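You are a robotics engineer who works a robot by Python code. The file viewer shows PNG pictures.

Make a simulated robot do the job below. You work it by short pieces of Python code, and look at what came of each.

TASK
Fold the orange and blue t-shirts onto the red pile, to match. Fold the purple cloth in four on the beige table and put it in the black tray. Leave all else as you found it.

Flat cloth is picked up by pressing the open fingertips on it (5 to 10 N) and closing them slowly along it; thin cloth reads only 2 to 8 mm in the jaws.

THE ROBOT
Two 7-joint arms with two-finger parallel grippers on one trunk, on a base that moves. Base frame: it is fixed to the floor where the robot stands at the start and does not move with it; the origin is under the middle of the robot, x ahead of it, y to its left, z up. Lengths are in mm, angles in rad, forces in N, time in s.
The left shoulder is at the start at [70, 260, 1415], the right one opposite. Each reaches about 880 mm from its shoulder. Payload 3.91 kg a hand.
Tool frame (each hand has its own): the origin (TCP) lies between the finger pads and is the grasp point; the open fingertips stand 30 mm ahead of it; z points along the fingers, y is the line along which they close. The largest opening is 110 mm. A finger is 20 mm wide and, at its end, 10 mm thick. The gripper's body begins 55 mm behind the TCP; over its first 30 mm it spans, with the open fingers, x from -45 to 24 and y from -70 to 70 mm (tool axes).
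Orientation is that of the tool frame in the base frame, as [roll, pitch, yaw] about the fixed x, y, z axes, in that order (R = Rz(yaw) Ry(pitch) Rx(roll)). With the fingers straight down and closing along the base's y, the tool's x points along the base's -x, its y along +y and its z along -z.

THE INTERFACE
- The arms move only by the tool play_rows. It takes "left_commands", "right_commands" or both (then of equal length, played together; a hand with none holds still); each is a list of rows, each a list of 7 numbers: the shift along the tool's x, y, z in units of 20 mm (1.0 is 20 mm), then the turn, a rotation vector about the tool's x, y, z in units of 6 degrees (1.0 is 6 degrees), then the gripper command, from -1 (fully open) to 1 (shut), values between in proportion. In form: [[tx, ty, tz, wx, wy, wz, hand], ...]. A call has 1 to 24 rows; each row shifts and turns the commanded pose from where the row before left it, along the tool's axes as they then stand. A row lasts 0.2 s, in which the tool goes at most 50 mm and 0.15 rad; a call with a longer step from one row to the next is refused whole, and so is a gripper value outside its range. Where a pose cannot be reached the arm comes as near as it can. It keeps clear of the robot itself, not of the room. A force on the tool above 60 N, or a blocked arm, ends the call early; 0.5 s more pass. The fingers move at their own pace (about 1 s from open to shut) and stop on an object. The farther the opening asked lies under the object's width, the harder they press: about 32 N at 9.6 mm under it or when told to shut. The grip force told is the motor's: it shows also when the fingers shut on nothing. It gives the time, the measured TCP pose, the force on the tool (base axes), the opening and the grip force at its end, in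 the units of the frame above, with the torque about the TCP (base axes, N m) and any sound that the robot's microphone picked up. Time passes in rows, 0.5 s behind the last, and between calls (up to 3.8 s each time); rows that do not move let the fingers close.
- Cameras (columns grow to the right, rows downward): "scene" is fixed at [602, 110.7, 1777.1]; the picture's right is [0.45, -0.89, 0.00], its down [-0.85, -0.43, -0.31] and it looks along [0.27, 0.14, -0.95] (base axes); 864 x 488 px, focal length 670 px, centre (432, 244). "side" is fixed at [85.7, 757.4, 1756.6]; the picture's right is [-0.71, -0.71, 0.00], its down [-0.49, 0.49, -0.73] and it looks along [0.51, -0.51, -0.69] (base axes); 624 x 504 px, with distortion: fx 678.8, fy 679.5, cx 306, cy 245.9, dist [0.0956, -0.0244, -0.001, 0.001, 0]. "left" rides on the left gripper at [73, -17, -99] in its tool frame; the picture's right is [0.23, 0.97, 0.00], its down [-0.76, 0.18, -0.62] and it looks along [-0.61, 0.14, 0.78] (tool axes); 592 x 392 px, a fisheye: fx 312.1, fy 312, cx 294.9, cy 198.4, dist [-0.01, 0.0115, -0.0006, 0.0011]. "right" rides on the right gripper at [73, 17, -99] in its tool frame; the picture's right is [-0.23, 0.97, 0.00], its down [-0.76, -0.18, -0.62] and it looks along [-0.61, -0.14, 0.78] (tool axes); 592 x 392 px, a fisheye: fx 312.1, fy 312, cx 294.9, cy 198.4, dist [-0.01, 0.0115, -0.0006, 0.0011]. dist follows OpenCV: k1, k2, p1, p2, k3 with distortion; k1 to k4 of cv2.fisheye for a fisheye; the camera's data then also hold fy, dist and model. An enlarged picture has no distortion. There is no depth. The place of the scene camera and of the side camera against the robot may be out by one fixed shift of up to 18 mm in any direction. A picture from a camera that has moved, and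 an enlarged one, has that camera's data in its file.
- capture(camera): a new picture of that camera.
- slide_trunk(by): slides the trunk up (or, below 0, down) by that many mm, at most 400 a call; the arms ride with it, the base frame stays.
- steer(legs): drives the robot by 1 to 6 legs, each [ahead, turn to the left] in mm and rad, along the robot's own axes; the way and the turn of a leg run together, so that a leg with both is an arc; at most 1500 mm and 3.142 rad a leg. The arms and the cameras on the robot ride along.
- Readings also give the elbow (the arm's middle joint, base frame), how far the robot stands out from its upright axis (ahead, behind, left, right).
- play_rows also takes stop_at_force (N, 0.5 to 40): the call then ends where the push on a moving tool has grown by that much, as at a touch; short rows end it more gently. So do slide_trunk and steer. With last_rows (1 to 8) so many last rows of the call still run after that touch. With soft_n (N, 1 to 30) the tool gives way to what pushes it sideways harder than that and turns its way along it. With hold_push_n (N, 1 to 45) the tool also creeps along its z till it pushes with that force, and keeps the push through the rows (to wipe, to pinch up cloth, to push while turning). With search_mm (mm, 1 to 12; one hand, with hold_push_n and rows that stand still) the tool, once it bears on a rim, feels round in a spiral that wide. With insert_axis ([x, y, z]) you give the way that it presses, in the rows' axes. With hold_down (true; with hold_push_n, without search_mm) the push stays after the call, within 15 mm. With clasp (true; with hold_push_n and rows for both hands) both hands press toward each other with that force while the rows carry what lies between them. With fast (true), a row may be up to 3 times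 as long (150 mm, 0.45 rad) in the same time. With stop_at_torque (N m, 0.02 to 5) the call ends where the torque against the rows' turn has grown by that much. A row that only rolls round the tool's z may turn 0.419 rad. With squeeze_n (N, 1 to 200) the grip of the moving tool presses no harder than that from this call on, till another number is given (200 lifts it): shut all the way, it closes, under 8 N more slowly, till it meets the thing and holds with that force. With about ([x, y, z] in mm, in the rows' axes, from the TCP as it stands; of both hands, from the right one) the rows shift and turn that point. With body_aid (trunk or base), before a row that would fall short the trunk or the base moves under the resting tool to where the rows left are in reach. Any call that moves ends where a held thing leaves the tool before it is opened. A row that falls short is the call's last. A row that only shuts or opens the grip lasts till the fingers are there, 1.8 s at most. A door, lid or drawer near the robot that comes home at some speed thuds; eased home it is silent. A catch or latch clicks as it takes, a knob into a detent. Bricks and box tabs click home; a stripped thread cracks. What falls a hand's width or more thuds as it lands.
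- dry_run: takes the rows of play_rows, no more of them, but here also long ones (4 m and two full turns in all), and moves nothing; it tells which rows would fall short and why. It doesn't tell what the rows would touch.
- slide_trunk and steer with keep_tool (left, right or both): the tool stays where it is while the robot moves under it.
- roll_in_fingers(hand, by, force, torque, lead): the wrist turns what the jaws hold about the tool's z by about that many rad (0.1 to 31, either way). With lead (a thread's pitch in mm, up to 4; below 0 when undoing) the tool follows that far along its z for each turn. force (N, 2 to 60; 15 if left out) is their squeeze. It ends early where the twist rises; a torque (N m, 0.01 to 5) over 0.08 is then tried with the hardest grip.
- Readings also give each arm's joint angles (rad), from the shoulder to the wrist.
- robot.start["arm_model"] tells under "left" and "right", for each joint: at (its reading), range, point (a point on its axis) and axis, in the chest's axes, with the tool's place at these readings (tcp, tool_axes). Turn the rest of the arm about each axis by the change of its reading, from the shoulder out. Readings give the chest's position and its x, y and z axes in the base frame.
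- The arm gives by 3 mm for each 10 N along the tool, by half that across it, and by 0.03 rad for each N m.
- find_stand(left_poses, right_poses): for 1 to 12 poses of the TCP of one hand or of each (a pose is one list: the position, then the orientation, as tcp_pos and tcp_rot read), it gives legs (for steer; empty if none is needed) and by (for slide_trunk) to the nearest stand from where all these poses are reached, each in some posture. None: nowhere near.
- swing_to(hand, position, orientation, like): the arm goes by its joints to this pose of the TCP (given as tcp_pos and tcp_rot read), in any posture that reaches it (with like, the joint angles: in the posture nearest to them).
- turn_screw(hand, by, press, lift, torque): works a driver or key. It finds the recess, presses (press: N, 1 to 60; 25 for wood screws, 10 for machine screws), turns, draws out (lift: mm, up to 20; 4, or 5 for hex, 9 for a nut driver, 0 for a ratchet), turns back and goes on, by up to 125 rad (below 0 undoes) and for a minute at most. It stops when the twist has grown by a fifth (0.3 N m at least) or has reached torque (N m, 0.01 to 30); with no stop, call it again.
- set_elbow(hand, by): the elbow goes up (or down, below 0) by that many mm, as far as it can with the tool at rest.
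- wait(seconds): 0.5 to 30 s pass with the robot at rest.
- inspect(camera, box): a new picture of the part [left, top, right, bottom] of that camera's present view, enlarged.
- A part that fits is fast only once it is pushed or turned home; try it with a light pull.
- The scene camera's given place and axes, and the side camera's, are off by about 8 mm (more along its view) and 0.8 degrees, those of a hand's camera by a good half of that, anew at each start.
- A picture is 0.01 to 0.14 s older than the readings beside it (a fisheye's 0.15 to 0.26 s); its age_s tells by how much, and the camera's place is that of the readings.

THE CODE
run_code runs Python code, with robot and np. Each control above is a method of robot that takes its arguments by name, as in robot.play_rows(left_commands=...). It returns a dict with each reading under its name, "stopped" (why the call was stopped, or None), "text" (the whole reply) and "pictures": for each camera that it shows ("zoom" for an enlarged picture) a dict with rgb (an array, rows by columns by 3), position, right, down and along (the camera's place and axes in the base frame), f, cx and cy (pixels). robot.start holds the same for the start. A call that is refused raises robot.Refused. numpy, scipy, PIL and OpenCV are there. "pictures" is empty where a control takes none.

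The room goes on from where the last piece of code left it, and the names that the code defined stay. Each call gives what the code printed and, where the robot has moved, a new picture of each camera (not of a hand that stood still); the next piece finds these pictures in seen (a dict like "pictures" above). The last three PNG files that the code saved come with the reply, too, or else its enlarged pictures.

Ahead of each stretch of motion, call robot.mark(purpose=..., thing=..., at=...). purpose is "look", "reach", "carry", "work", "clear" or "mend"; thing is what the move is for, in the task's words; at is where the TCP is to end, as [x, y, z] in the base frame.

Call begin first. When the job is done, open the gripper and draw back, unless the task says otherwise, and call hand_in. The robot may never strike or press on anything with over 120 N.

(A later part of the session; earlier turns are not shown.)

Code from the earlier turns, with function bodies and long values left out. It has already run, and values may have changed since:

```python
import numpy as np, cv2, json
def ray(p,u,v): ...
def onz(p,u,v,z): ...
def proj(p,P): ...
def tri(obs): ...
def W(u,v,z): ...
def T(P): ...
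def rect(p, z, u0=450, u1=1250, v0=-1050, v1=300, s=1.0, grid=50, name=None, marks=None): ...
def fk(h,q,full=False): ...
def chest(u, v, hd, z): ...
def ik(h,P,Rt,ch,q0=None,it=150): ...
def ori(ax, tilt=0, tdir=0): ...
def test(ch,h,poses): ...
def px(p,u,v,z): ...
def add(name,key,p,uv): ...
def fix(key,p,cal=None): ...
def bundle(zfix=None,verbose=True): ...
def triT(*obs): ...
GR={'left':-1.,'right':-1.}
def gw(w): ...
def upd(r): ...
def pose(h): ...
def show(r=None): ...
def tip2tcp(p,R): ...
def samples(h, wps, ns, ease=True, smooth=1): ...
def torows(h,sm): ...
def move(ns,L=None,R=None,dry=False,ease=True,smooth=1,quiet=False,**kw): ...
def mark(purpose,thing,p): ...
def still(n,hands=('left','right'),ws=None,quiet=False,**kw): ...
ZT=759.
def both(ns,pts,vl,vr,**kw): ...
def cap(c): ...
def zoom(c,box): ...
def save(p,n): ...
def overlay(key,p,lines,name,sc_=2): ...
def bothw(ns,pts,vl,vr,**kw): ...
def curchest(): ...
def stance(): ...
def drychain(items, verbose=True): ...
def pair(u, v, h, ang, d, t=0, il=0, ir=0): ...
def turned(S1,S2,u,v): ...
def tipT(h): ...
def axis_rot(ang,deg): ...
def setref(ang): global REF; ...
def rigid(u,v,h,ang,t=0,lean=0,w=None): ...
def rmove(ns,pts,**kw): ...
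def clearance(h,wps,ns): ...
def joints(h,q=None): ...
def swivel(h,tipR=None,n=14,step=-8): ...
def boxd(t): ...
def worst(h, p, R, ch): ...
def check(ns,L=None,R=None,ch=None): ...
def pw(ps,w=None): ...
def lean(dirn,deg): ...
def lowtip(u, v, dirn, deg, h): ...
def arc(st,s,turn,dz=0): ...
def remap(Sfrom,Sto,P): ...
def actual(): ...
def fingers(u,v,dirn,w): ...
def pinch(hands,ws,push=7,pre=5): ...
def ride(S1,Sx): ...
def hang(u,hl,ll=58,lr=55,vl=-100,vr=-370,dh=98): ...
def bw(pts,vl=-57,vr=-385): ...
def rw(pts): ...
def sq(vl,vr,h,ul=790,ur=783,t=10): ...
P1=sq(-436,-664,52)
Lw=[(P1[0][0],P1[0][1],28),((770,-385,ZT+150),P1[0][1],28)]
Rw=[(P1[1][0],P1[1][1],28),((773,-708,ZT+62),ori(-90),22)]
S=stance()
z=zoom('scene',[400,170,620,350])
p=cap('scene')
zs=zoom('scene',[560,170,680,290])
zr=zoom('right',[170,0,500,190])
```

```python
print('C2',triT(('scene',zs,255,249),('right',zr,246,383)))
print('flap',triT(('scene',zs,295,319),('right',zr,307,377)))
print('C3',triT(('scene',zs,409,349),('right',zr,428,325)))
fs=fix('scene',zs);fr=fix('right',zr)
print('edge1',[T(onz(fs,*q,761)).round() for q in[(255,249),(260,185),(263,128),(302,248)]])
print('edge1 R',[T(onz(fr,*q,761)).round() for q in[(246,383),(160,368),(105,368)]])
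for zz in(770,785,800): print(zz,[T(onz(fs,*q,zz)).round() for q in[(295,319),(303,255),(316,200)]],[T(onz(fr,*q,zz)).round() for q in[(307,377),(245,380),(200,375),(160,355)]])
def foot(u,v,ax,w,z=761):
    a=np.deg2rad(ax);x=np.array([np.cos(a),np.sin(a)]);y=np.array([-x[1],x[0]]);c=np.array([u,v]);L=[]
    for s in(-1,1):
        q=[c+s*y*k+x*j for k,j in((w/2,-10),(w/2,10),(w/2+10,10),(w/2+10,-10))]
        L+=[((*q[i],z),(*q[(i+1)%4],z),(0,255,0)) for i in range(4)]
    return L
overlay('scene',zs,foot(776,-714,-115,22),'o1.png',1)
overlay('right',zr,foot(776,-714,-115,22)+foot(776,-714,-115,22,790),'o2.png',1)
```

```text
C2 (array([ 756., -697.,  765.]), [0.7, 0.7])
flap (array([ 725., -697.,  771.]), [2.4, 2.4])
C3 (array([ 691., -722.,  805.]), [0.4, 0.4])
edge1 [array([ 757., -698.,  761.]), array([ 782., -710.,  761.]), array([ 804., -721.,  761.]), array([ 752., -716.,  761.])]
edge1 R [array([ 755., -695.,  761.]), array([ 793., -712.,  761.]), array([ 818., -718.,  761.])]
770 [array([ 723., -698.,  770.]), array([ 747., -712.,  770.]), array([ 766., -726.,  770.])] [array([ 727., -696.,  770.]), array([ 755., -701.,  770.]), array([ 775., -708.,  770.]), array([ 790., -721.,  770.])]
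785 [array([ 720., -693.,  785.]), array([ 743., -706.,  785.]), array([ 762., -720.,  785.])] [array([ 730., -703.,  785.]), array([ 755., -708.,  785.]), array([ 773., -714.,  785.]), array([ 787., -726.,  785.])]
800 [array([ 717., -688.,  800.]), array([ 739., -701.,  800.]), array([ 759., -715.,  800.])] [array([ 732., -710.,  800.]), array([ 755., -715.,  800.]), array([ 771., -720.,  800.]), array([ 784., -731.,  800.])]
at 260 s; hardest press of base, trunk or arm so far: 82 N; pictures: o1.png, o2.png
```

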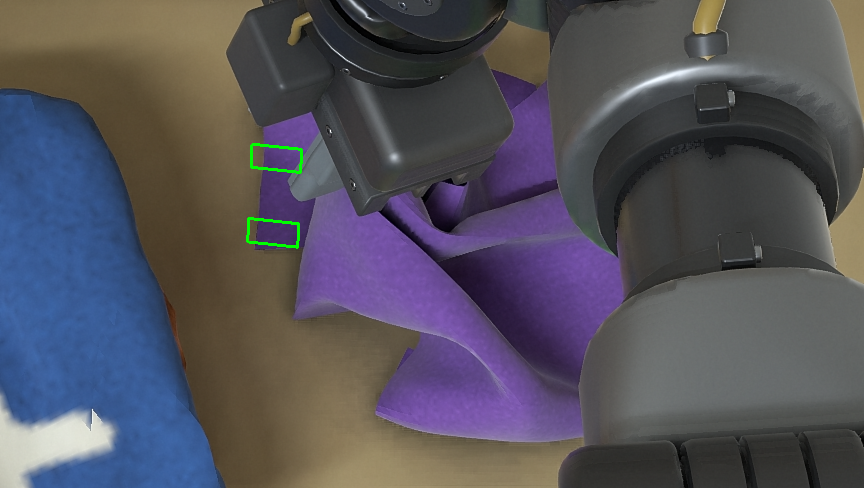

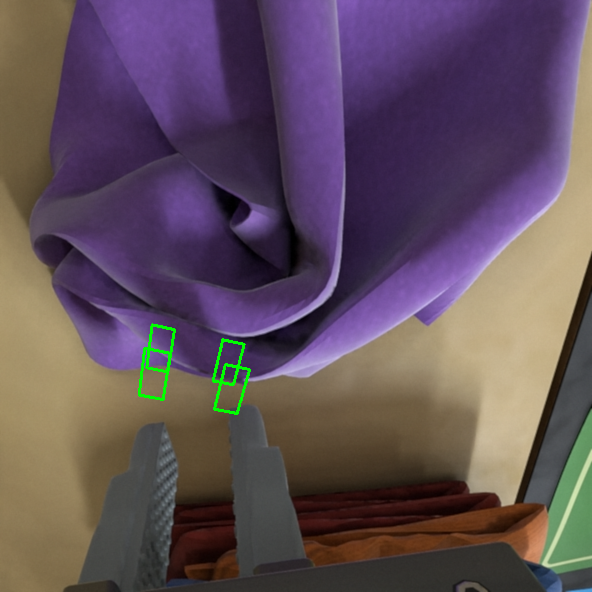

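```python
S=stance();print(S)
Rp=ori(-115)
for h in(50,40,30):
    print(h);move(4,R=[((779,-704,ZT+h),Rp,22)],dry=True)
check(4,R=[((779,-704,ZT+40),Rp,22)])
for dz in(-20,-30,-40):
    drychain([(None,None,((779,-704,ZT+50),Rp)),((S[0],S[1],S[2],S[3]+dz),None,((776,-714,ZT+0),Rp))])
    print(worst('right',tip2tcp((776,-714,ZT+2),Rp),Rp,chest(S[0],S[1],S[2],S[3]+dz)))
print(actual())
```

```text
(np.float64(247.8), np.float64(-210.6), np.float64(-25.4), np.float64(1289.8))
50
right max step 3.5 0.109
every row is in reach
40
right max step 5.8 0.109
every row is in reach
30
right max step 8.2 0.109
every row is in reach
right worst-case elbow 45 (row 1 ) j5 49 (row 4 ) hand 102 (row 1 ) body over table 125
every row is in reach
(83, 60, 125, 87)
every row is in reach
(65, 60, 125, 87)
every row is in reach
(53, 60, 125, 87)
{'left': [('elb', 168, 'tray'), ('j5', 188, 'tray'), ('j6', 201, 'shelf')], 'right': [('elb', 167, 'shelf2'), ('j5', 123, 'shelf2'), ('j6', 167, 'shelf')]}
None
at 260 s; hardest press of base, trunk or arm so far: 82 N; pictures: scene, side
```

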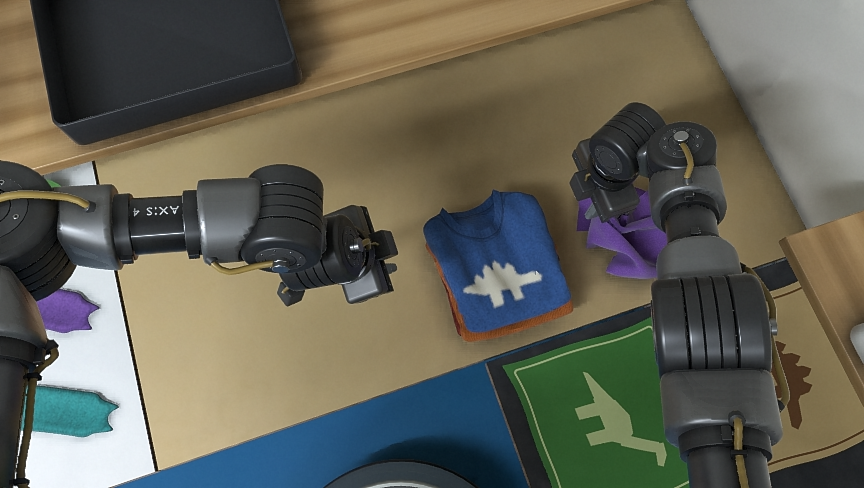

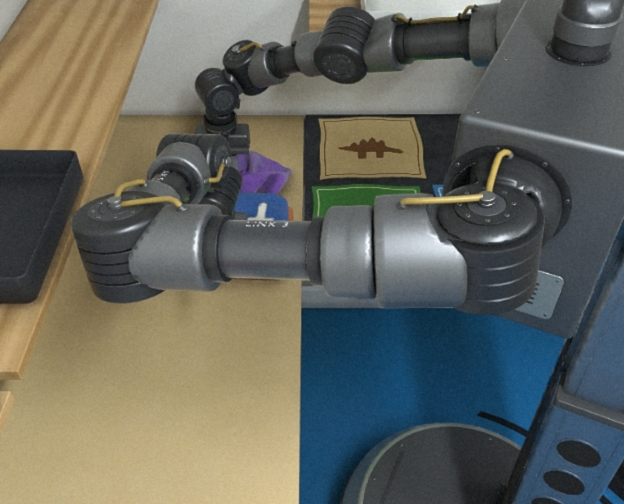

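```python
Rw=[((780,-704,ZT+30),Rp,22),((776,-713,ZT+10),Rp,22)]
r=move([4,3],R=Rw,dry=True)
r2=move([4,3,1],R=Rw+[((776,-713,ZT-2),Rp,22)],dry=True)
```

```text
right max step 9.7 0.132
every row is in reach
right max step 10.8 0.132
right hand would fall short: row 8 (row 8: the arm is stretched; short by 12.0 mm and 0.0 rad; the last pose is in reach with the trunk moved by -50.0 mm; with body_aid the robot looks for a place from which the rows are in reach)
at 260 s; hardest press of base, trunk or arm so far: 82 N; pictures: scene, side
```

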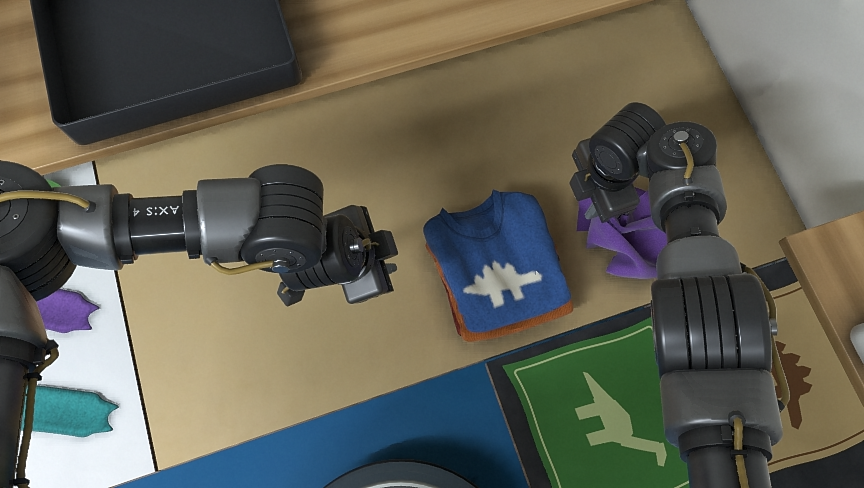

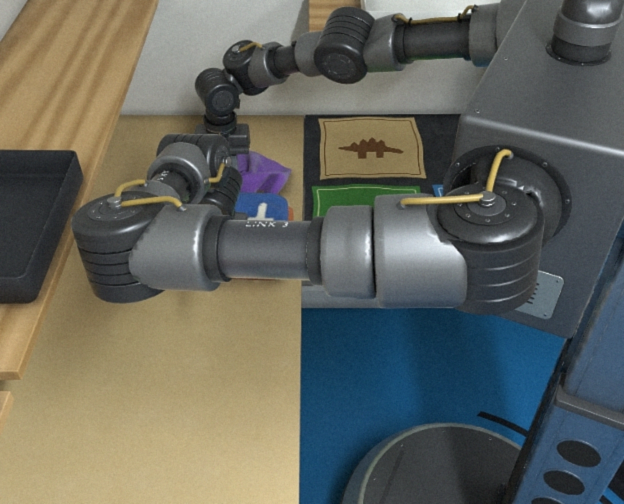

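```python
mark('reach','purple cloth',(776,-713,ZT+32))
r=move(4,R=[((779,-707,ZT+48),Rp,22)],quiet=True)
r=upd(robot.slide_trunk(by=-34)); show(r)
zr=zoom('right',[170,40,420,230]); save(zr,'z2.png')
zs=zoom('scene',[560,170,680,290]); 
overlay('scene',zs,foot(776,-713,-115,22),'o1.png',1)
```

```text
t 262.3 stopped None
  left tcp [ 765.1 -374.6  902.1] tip [ 770.1 -384.8  874.3] z [ 0.17 -0.34 -0.93] x [ 0.06  0.94 -0.33] F [-0.4  0.6  0.6] w 28.3 gf 0.2 q [1.45, 0.36, -1.77, 1.77, -1.05, -0.41, 1.73] elb [ 794.  -67. 1204.]
  right tcp [ 778.7 -707.1  804. ] tip [ 778.7 -707.1  774. ] z [ 0.  0. -1.] x [-0.42 -0.91 -0.  ] F [-0.6 -0.1  0.9] w 22.1 gf 0.1 q [1.04, 0.03, -0.15, 0.32, -0.61, -1.31, -0.93] elb [ 506. -628. 1092.]
   ['hardest press of base, trunk or arm so far: 82 N', 'stops so far: 2']
at 262 s; hardest press of base, trunk or arm so far: 82 N; pictures: scene, right, left, side, z2.png, o1.png
```

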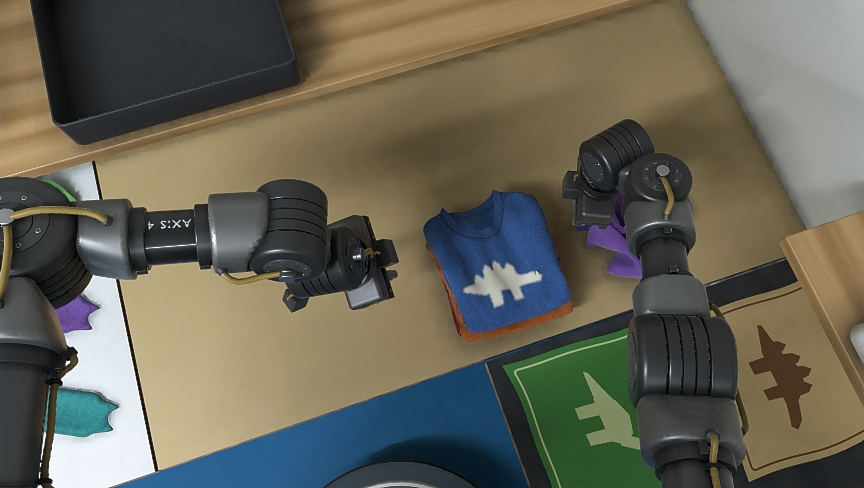

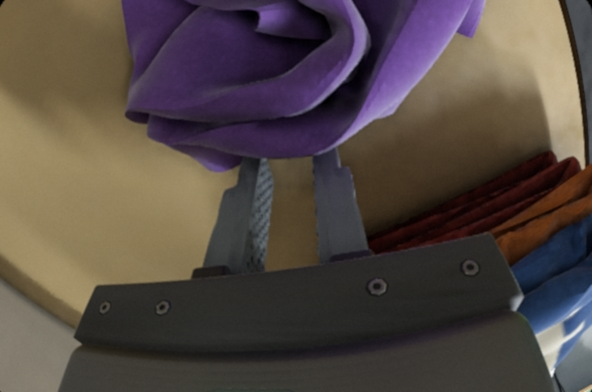

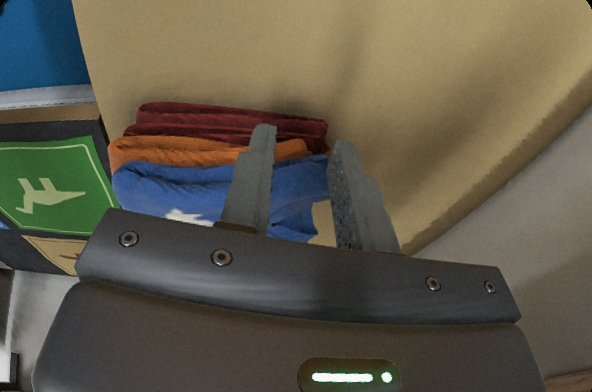

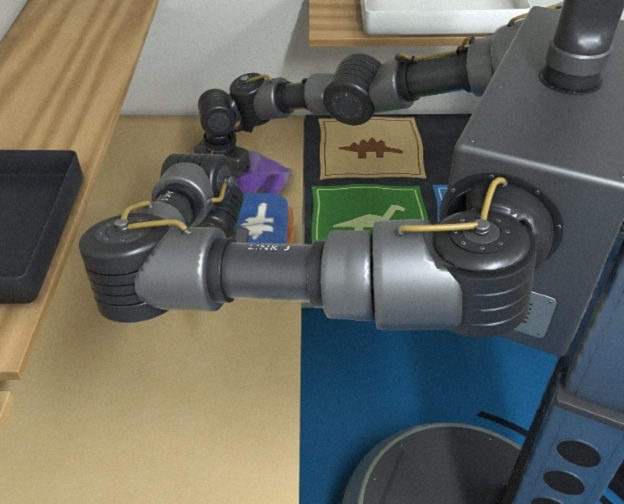

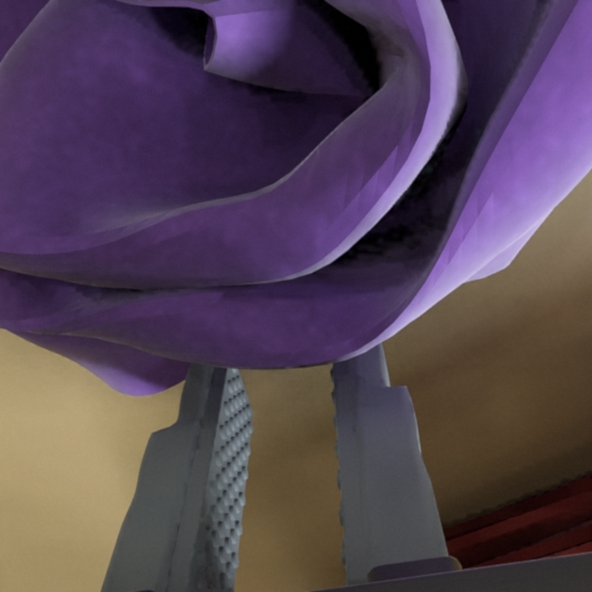

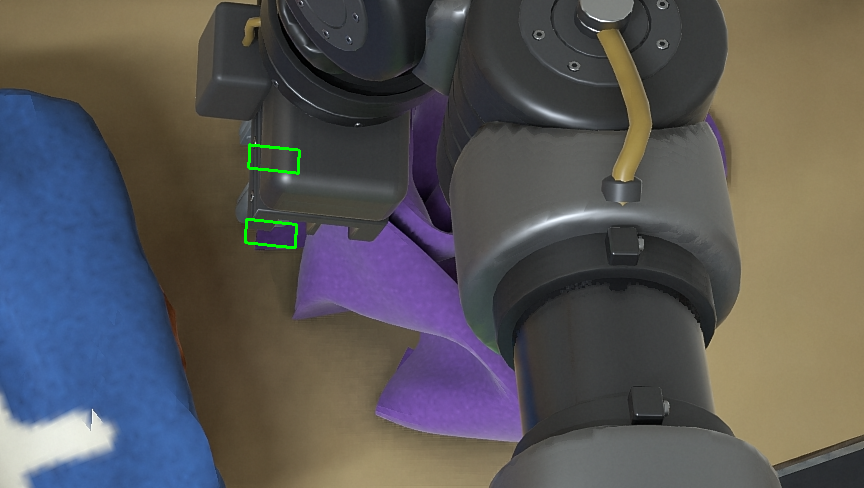

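```python
r=move(2,R=[((776,-713.5,ZT+8),Rp,22)],quiet=True)
r=pinch(['right'],[14,7],push=7,pre=5)
zr=zoom('right',[170,40,420,230]); save(zr,'z2.png')
```

```text
t 270.4 stopped None
  left tcp [ 765.1 -374.5  901.8] tip [ 770.  -384.7  874. ] z [ 0.16 -0.34 -0.93] x [ 0.06  0.94 -0.33] F [-0.1  0.2  0. ] w 28.3 gf 0.0 q [1.44, 0.36, -1.77, 1.77, -1.05, -0.41, 1.73] elb [ 794.  -67. 1204.]
  right tcp [ 777.1 -713.2  790.9] tip [ 777.2 -713.3  760.9] z [ 0. -0. -1.] x [-0.42 -0.91  0.  ] F [-0.8 -0.6  6.9] w 0.0 gf 13.4 q [1.05, 0.02, -0.16, 0.25, -0.49, -1.26, -1.04] elb [ 508. -626. 1095.]
   ["right joints allow a turn about the tool's z of: [4.887, -1.92]", 'hardest press of base, trunk or arm so far: 82 N', 'stops so far: 2']
at 270 s; hardest press of base, trunk or arm so far: 82 N; pictures: scene, right, side, z2.png
```

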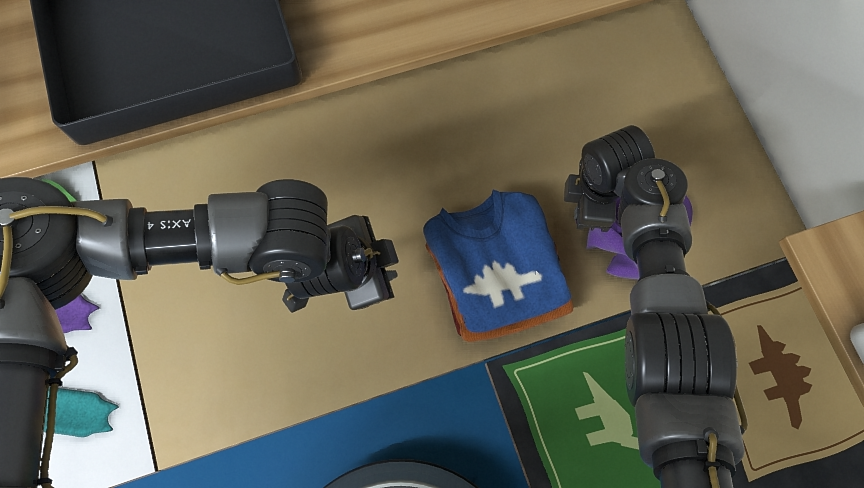

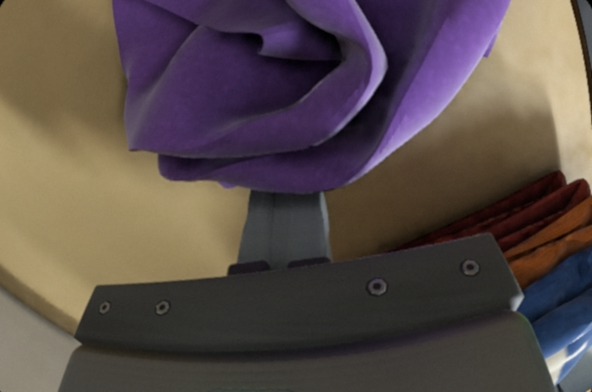

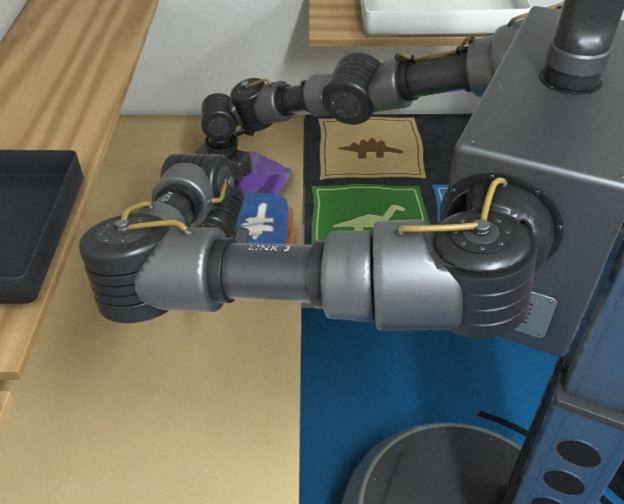

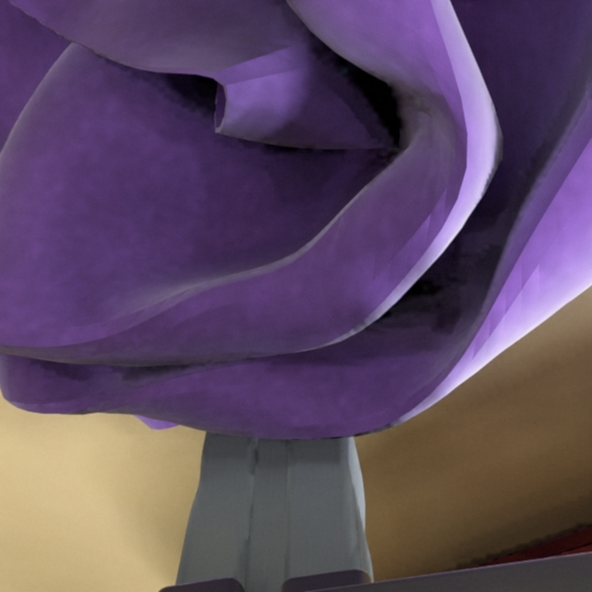

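```python
mark('carry','purple cloth',(777,-713,ZT+200))
print(stance())
r=upd(robot.slide_trunk(by=168)); show(r)
zs=zoom('scene',[540,130,760,330]); save(zs,'z1.png')
z2=zoom('side',[170,70,320,220]); save(z2,'z2.png')
```

```text
(np.float64(247.1), np.float64(-210.1), np.float64(-25.4), np.float64(1255.2))
t 273.0 stopped None
  left tcp [ 765.9 -375.2 1068.5] tip [ 770.9 -385.3 1040.7] z [ 0.16 -0.34 -0.93] x [ 0.06  0.94 -0.33] F [-0.1  0.4  0.4] w 28.3 gf 0.0 q [1.44, 0.36, -1.77, 1.77, -1.05, -0.41, 1.73] elb [ 794.  -67. 1372.]
  right tcp [ 776.3 -713.5  954.7] tip [ 776.4 -713.6  924.7] z [ 0. -0. -1.] x [-0.42 -0.91  0.  ] F [-0.5 -0.2  0.9] w 0.0 gf 12.8 q [1.05, 0.02, -0.16, 0.25, -0.48, -1.25, -1.06] elb [ 508. -626. 1262.]
   ['hardest press of base, trunk or arm so far: 82 N', 'stops so far: 2']
at 273 s; hardest press of base, trunk or arm so far: 82 N; pictures: scene, right, left, side, z1.png, z2.png
```

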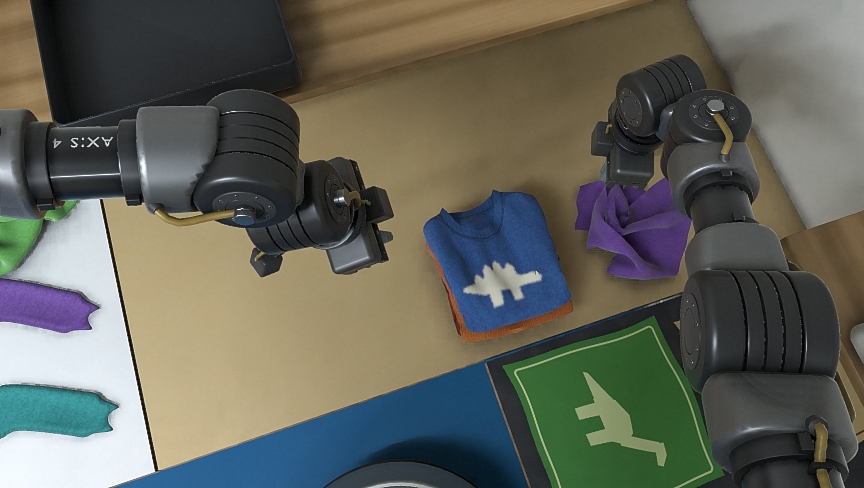

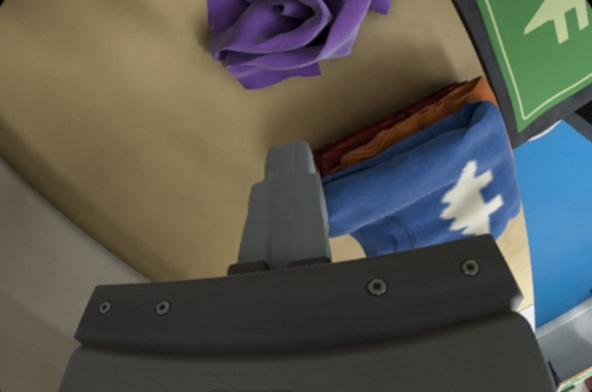

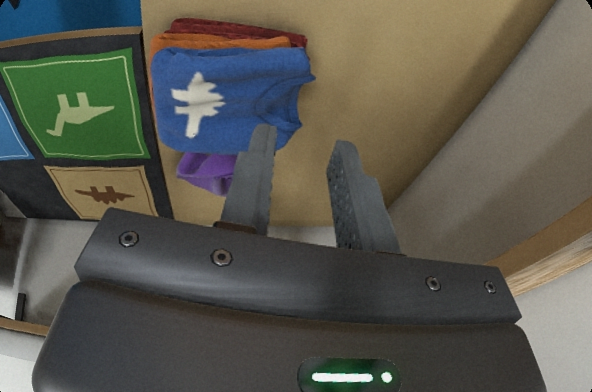

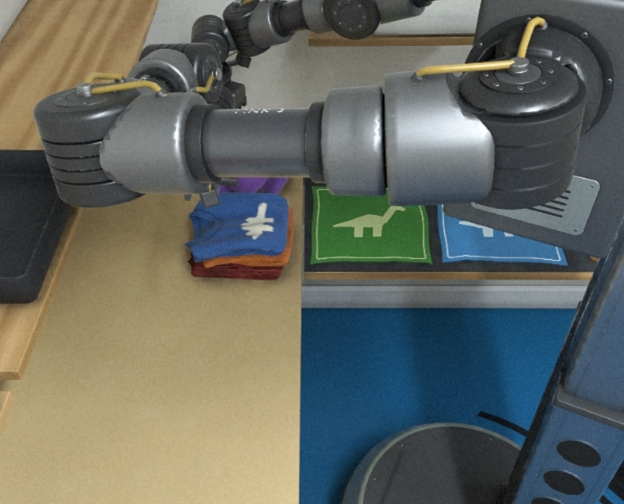

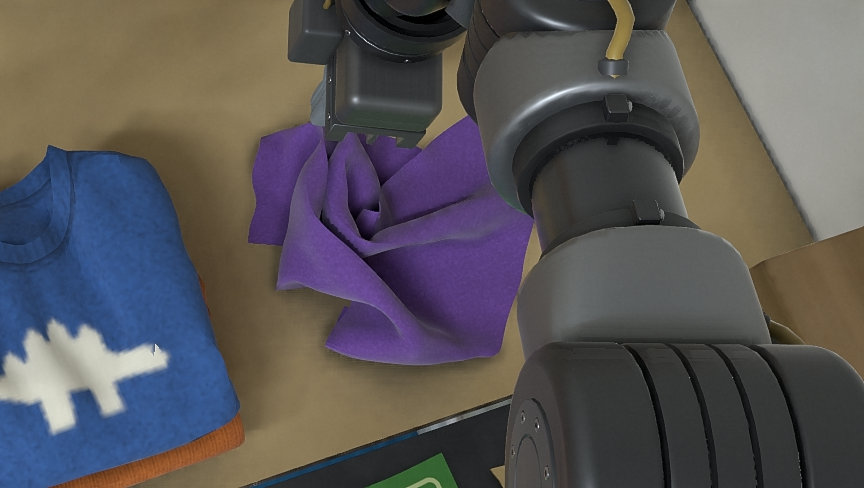

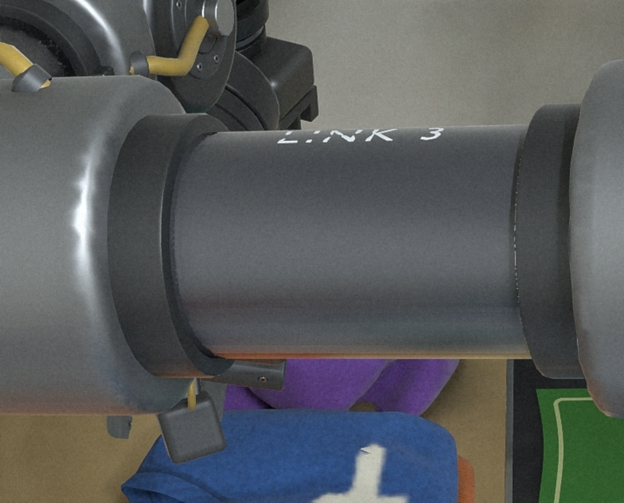

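```python
zs=zoom('scene',[565,160,705,290]); save(zs,'z1.png')
zr=zoom('right',[195,0,400,110]); save(zr,'z2.png')
rect(fix('scene',zs),761,620,860,-920,-660,3.5,20,'rect.png');
```

```text
at 273 s; hardest press of base, trunk or arm so far: 82 N; pictures: z1.png, z2.png, rect.png
```

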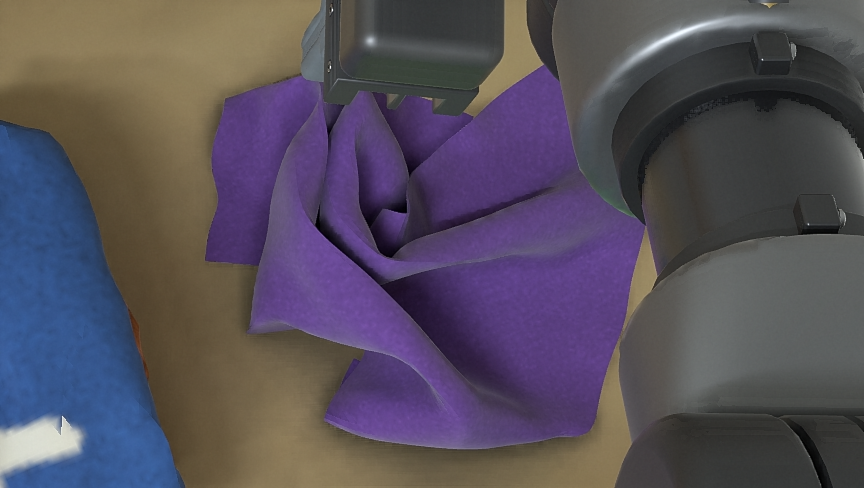

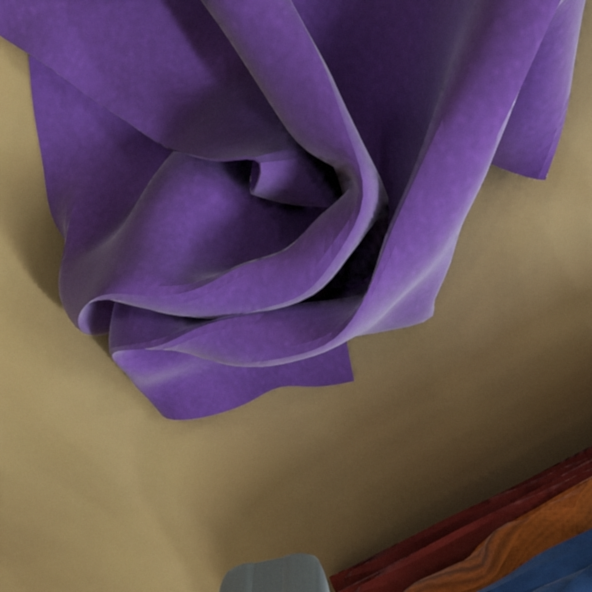

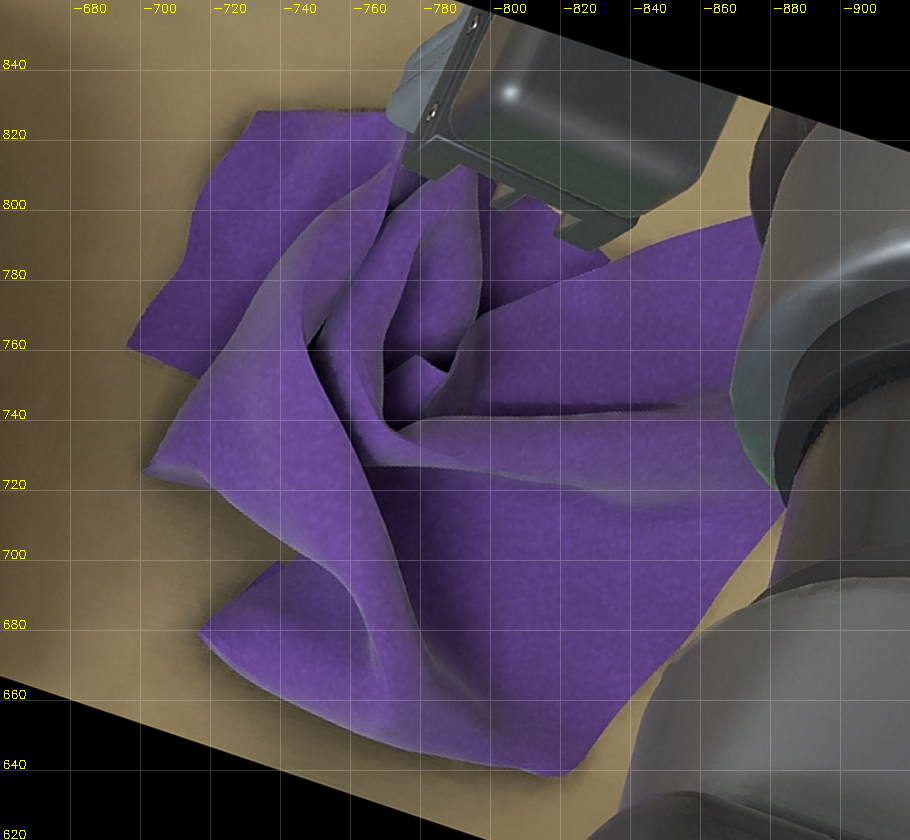

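```python
mark('mend','purple cloth',(781,-723,ZT+32))
Rp=ori(-119)
C=np.array([761,-696.]);e1=np.array([.876,-.483]);n1=np.array([-.483,-.876])
pa=C+31*e1+3*n1;pb=C+31*e1+14*n1;print(pa,pb)
S=stance()
drychain([(None,None,((*pa,ZT+188),Rp)),((S[0],S[1],S[2],S[3]-175),None,((*pa,ZT+13),Rp)),((S[0],S[1],S[2],S[3]-175),None,((*pb,ZT-3),Rp))])
print(worst('right',tip2tcp((*pb,ZT+2),Rp),Rp,chest(S[0],S[1],S[2],S[3]-175)),worst('right',tip2tcp((*pa,ZT+188),Rp),Rp,curchest()))
overlay('scene',zs,foot(*pb,-119,40),'o1.png',1)
overlay('right',zr,foot(*pb,-119,40),'o2.png',1)
```

```text
[ 786.707 -713.601] [ 781.394 -723.237]
every row is in reach
(70, 54, 121, 87) (122, 68, 58, 273)
at 273 s; hardest press of base, trunk or arm so far: 82 N; pictures: scene, side, o1.png, o2.png
```

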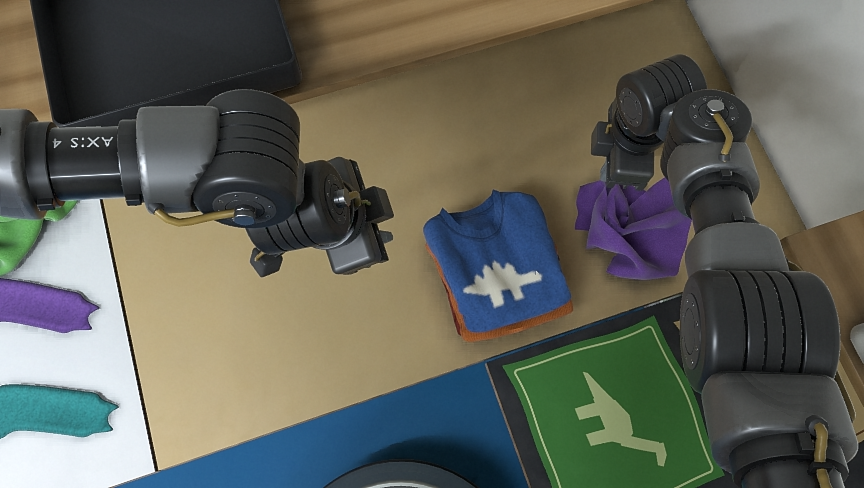

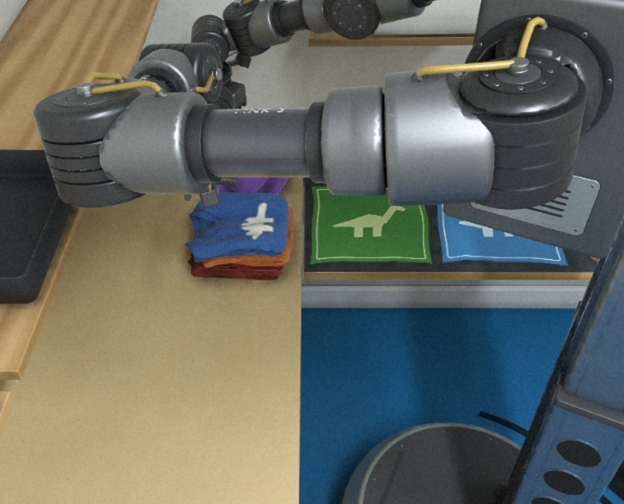

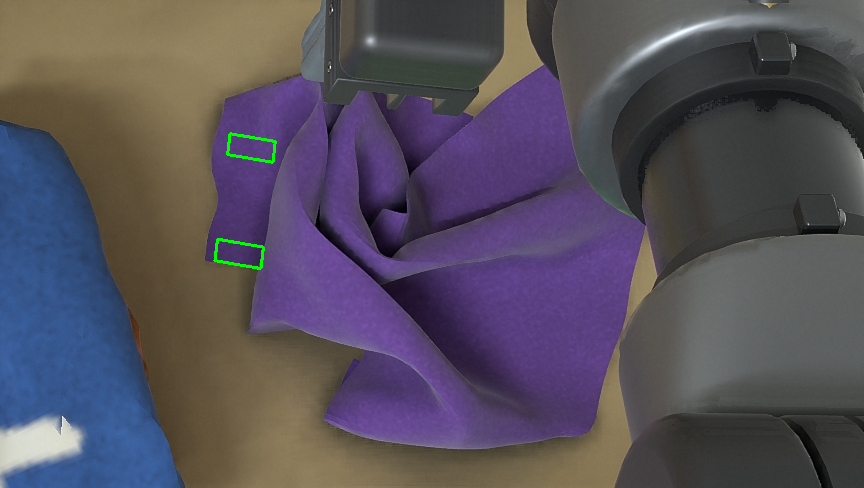

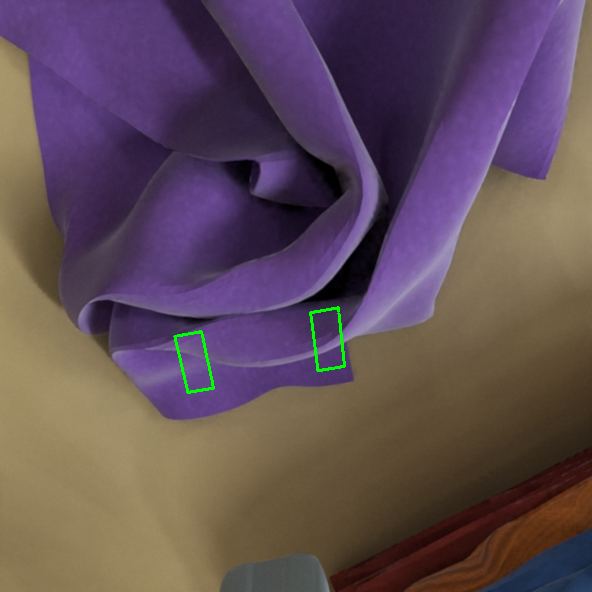

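```python
pa=C+35*e1+3*n1;pb=C+35*e1+14*n1
r=move(3,R=[((*pa,ZT+186),Rp,40)],quiet=True)
r=upd(robot.slide_trunk(by=-172)); print(tipT('right'))
r=move(2,R=[((*pb,ZT+9),Rp,40)],quiet=True)
r=pinch(['right'],[30,20,10],push=8,pre=5)
zr=zoom('right',[170,60,420,250]); save(zr,'z2.png')
zs=zoom('scene',[560,170,680,290]); save(zs,'z1.png')
```

```text
[ 789.80938858 -715.82729406  774.40003805]
t 278.2 stopped None
  left tcp [ 765.2 -374.8  898. ] tip [ 770.2 -384.9  870.2] z [ 0.16 -0.34 -0.93] x [ 0.06  0.94 -0.33] F [-0.1  0.1  0. ] w 28.3 gf 0.0 q [1.44, 0.36, -1.76, 1.77, -1.06, -0.41, 1.73] elb [ 793.  -66. 1198.]
  right tcp [ 784.  -724.8  791.5] tip [ 784.1 -724.8  761.5] z [ 0. -0. -1.] x [-0.48 -0.88  0.  ] F [-0.2  0.2  3.5] w 40.3 gf 0.0 q [1.08, -0.02, -0.05, 0.19, -0.12, -1.27, -1.36] elb [ 518. -617. 1102.]
   ['right hand out of reach, approached as far as the arm can: row 4 (row 4: the arm is stretched; short by 0.0 mm and 0.0 rad)', "right joints allow a turn about the tool's z of: [0.0, 0.0]", 'hardest press of base, trunk or arm so far: 82 N', 'stops so far: 2']
at 278 s; hardest press of base, trunk or arm so far: 82 N; pictures: scene, right, left, side, z2.png, z1.png
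```

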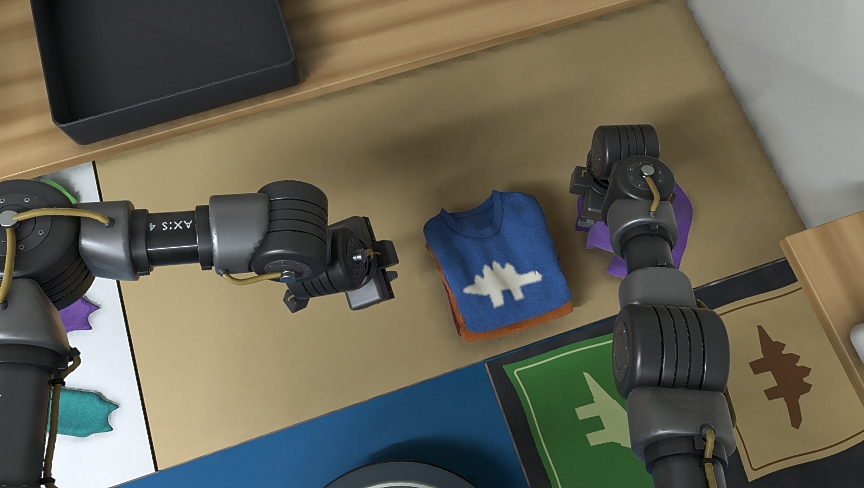

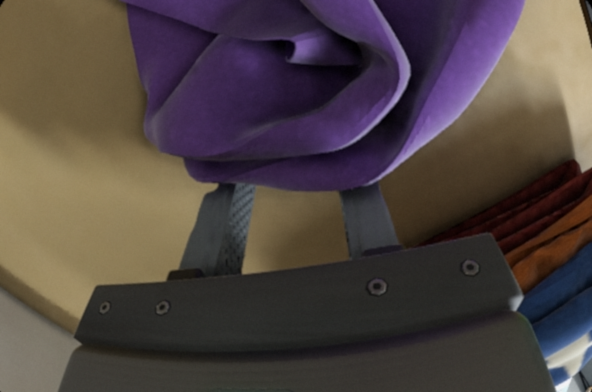

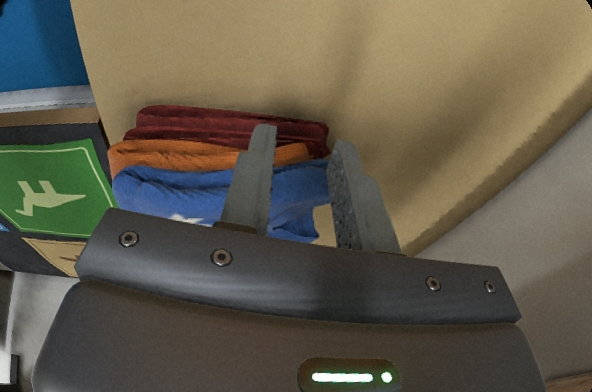

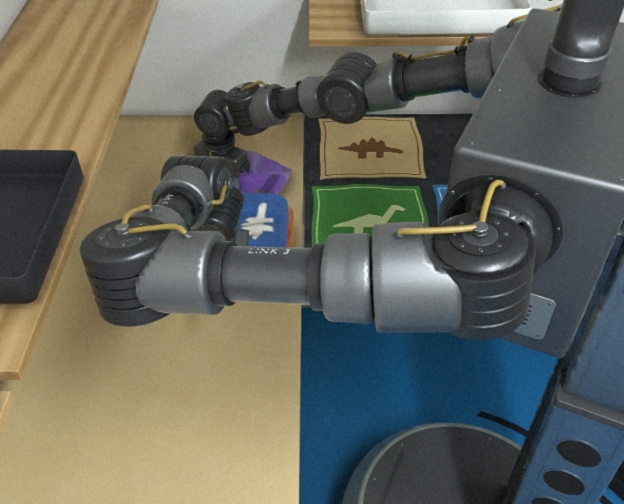

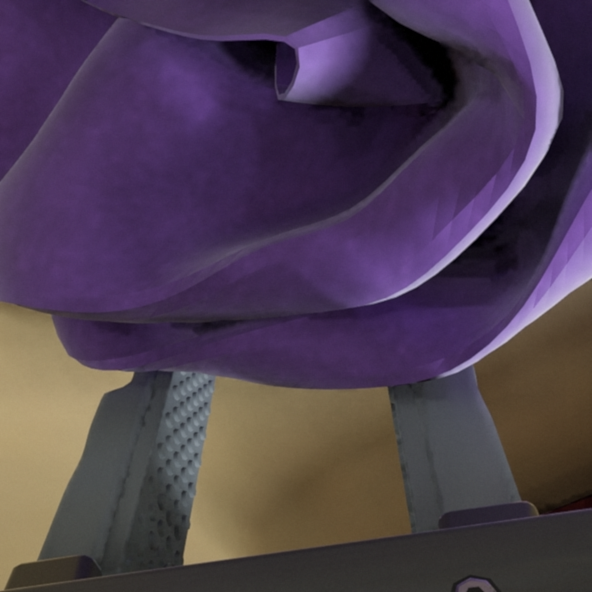

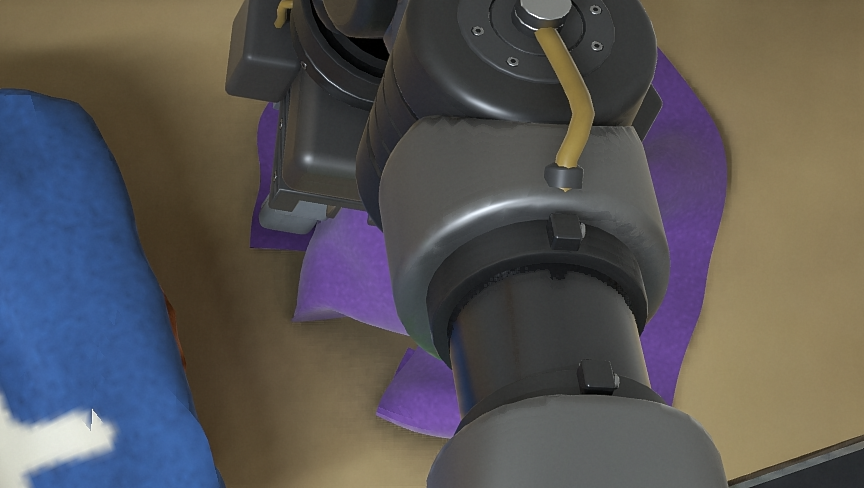

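```python
GR['right']=gw(40)
S=stance();print(S, worst('right',tip2tcp((*pb,ZT+2),Rp),Rp,chest(S[0],S[1],S[2],S[3]-22)))
r=upd(robot.slide_trunk(by=-22,keep_tool='right')); show(r); print(actual())
tp=tipT('right')
if abs(tp[2]-762)<5 and abs(tp[0]-784)<5:
    r=pinch(['right'],[30,20,10],push=8,pre=4)
zr=zoom('right',[170,60,420,250]); save(zr,'z2.png')
zs=zoom('scene',[560,170,680,290]); save(zs,'z1.png')
```

```text
(np.float64(247.6), np.float64(-210.6), np.float64(-25.4), np.float64(1251.9)) (59, 62, 118, 87)
t 280.5 stopped None
  left tcp [ 765.  -374.1  876.5] tip [ 769.9 -384.3  848.7] z [ 0.16 -0.34 -0.93] x [ 0.06  0.94 -0.33] F [0.1 0.4 0.5] w 28.3 gf 0.0 q [1.44, 0.36, -1.76, 1.78, -1.05, -0.41, 1.74] elb [ 793.  -66. 1178.]
  right tcp [ 785.  -725.2  791.2] tip [ 785.1 -725.3  761.2] z [ 0. -0. -1.] x [-0.48 -0.88  0.  ] F [-0.8 -0.4  5.6] w 40.3 gf 0.1 q [0.98, -0.04, -0.02, 0.48, 0.0, -1.46, -1.47] elb [ 504. -606. 1044.]
   ['hardest press of base, trunk or arm so far: 82 N', 'stops so far: 2']
{'left': [('elb', 149, 'tray'), ('j5', 185, 'shelf'), ('j6', 205, 'shelf')], 'right': [('elb', 184, 'shelf2'), ('j5', 174, 'shelf2'), ('j6', 183, 'shelf')]}
None
t 288.6 stopped None
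  left tcp [ 764.8 -374.6  875.9] tip [ 769.8 -384.8  848.1] z [ 0.17 -0.34 -0.93] x [ 0.06  0.94 -0.33] F [-0.1  0.4  0.3] w 28.3 gf 0.0 q [1.44, 0.36, -1.77, 1.77, -1.05, -0.41, 1.73] elb [ 794.  -67. 1178.]
  right tcp [ 785.3 -724.9  791.3] tip [ 785.5 -725.   761.3] z [ 0.01 -0.   -1.  ] x [-0.49 -0.87 -0.  ] F [ 0.1 -1.1  7.9] w 2.3 gf 7.7 q [0.98, -0.03, -0.02, 0.48, -0.0, -1.45, -1.47] elb [ 505. -605. 1046.]
   ["right joints allow a turn about the tool's z of: [4.887, -1.92]", 'hardest press of base, trunk or arm so far: 82 N', 'stops so far: 2']
at 289 s; hardest press of base, trunk or arm so far: 82 N; pictures: scene, right, left, side, z2.png, z1.png
```

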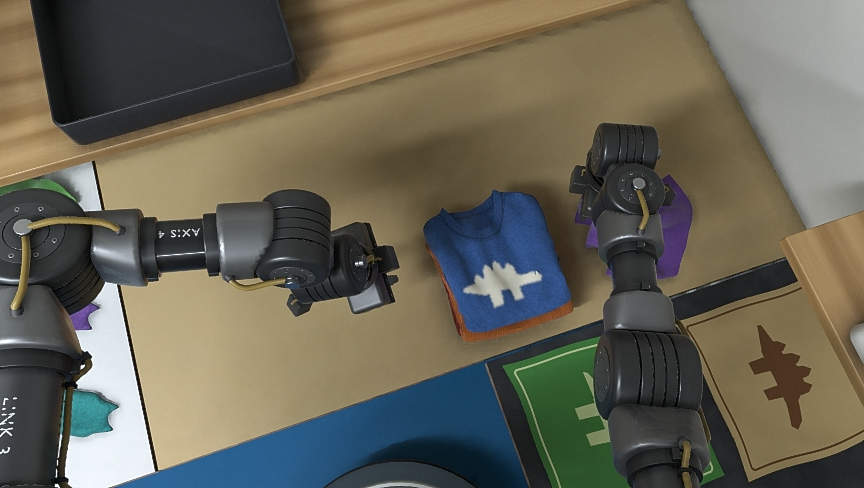

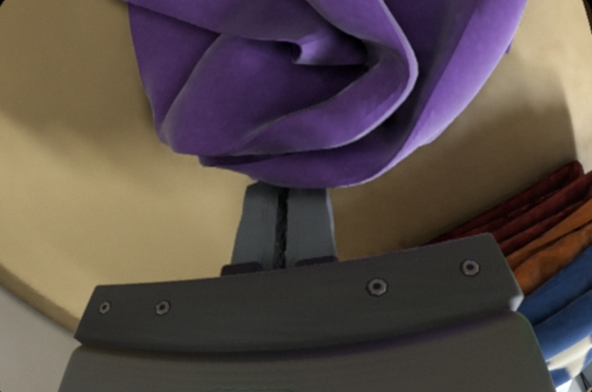

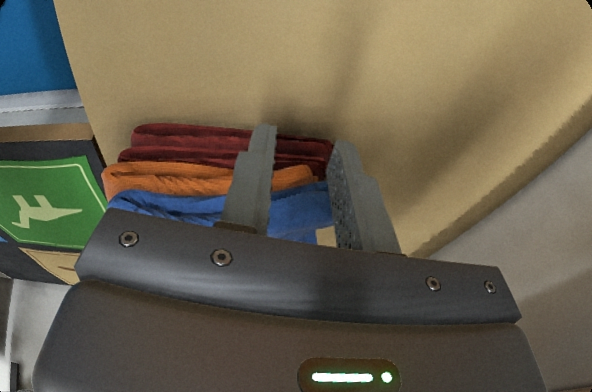

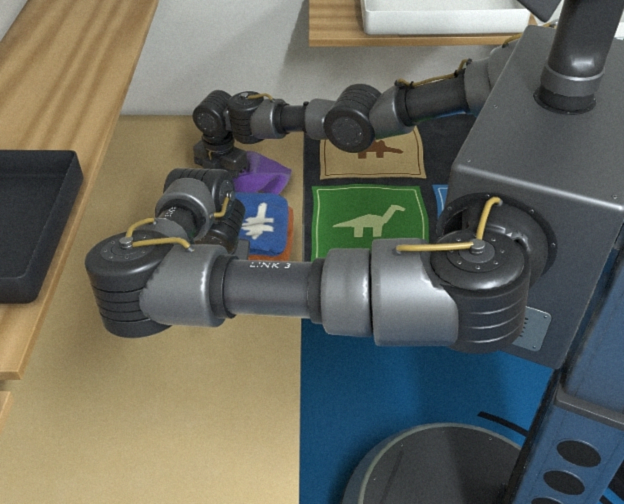

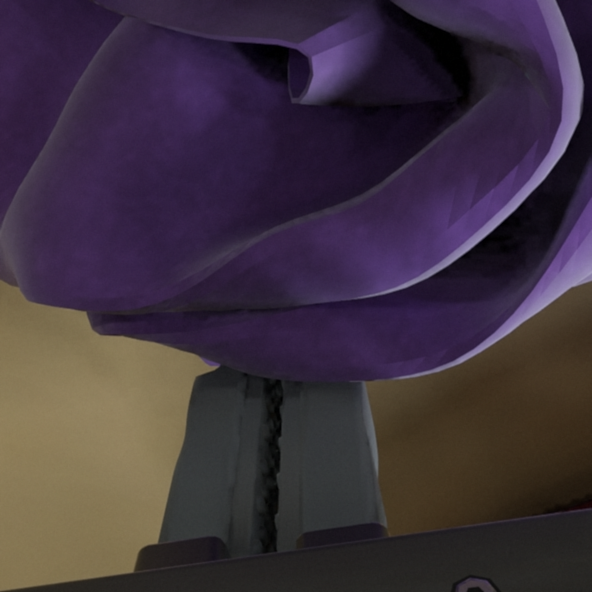

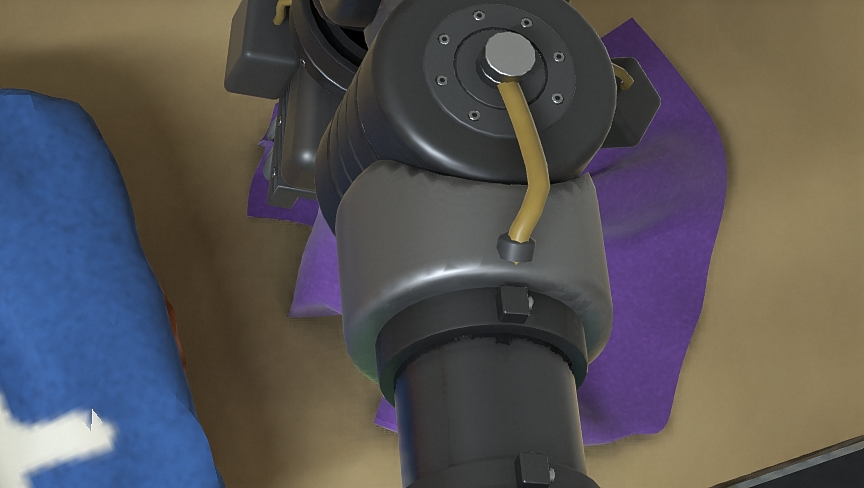

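```python
mark('carry','purple cloth',(790,-640,ZT+570))
r=upd(robot.slide_trunk(by=195)); show(r); print(stance())
zs=zoom('scene',[540,110,760,310]); save(zs,'z1.png')
for h in('left','right'): print([ (j['range']) for j in robot.start['arm_model'][h]['joints']] if 'joints' in robot.start['arm_model'][h] else robot.start['arm_model'][h].keys())
```

```text
t 291.4 stopped None
  left tcp [ 766.5 -374.6 1069.3] tip [ 771.4 -384.8 1041.5] z [ 0.16 -0.34 -0.93] x [ 0.06  0.94 -0.33] F [-0.3  0.4  0. ] w 28.3 gf 0.0 q [1.44, 0.36, -1.76, 1.77, -1.05, -0.41, 1.73] elb [ 793.  -66. 1371.]
  right tcp [ 784.5 -724.9  981.5] tip [ 784.6 -724.8  951.5] z [ 0.  0. -1.] x [-0.49 -0.87 -0.  ] F [-0.4 -0.5  0.3] w 2.3 gf 7.7 q [0.98, -0.04, -0.02, 0.48, 0.01, -1.45, -1.48] elb [ 503. -605. 1238.]
   ['hardest press of base, trunk or arm so far: 82 N', 'stops so far: 2']
(np.float64(248.5), np.float64(-210.9), np.float64(-25.4), np.float64(1423.8))
dict_keys(['at', 'range', 'point', 'axis', 'slides', 'tcp', 'tool_axes'])
dict_keys(['at', 'range', 'point', 'axis', 'slides', 'tcp', 'tool_axes'])
at 292 s; hardest press of base, trunk or arm so far: 82 N; pictures: scene, right, left, side, z1.png
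```

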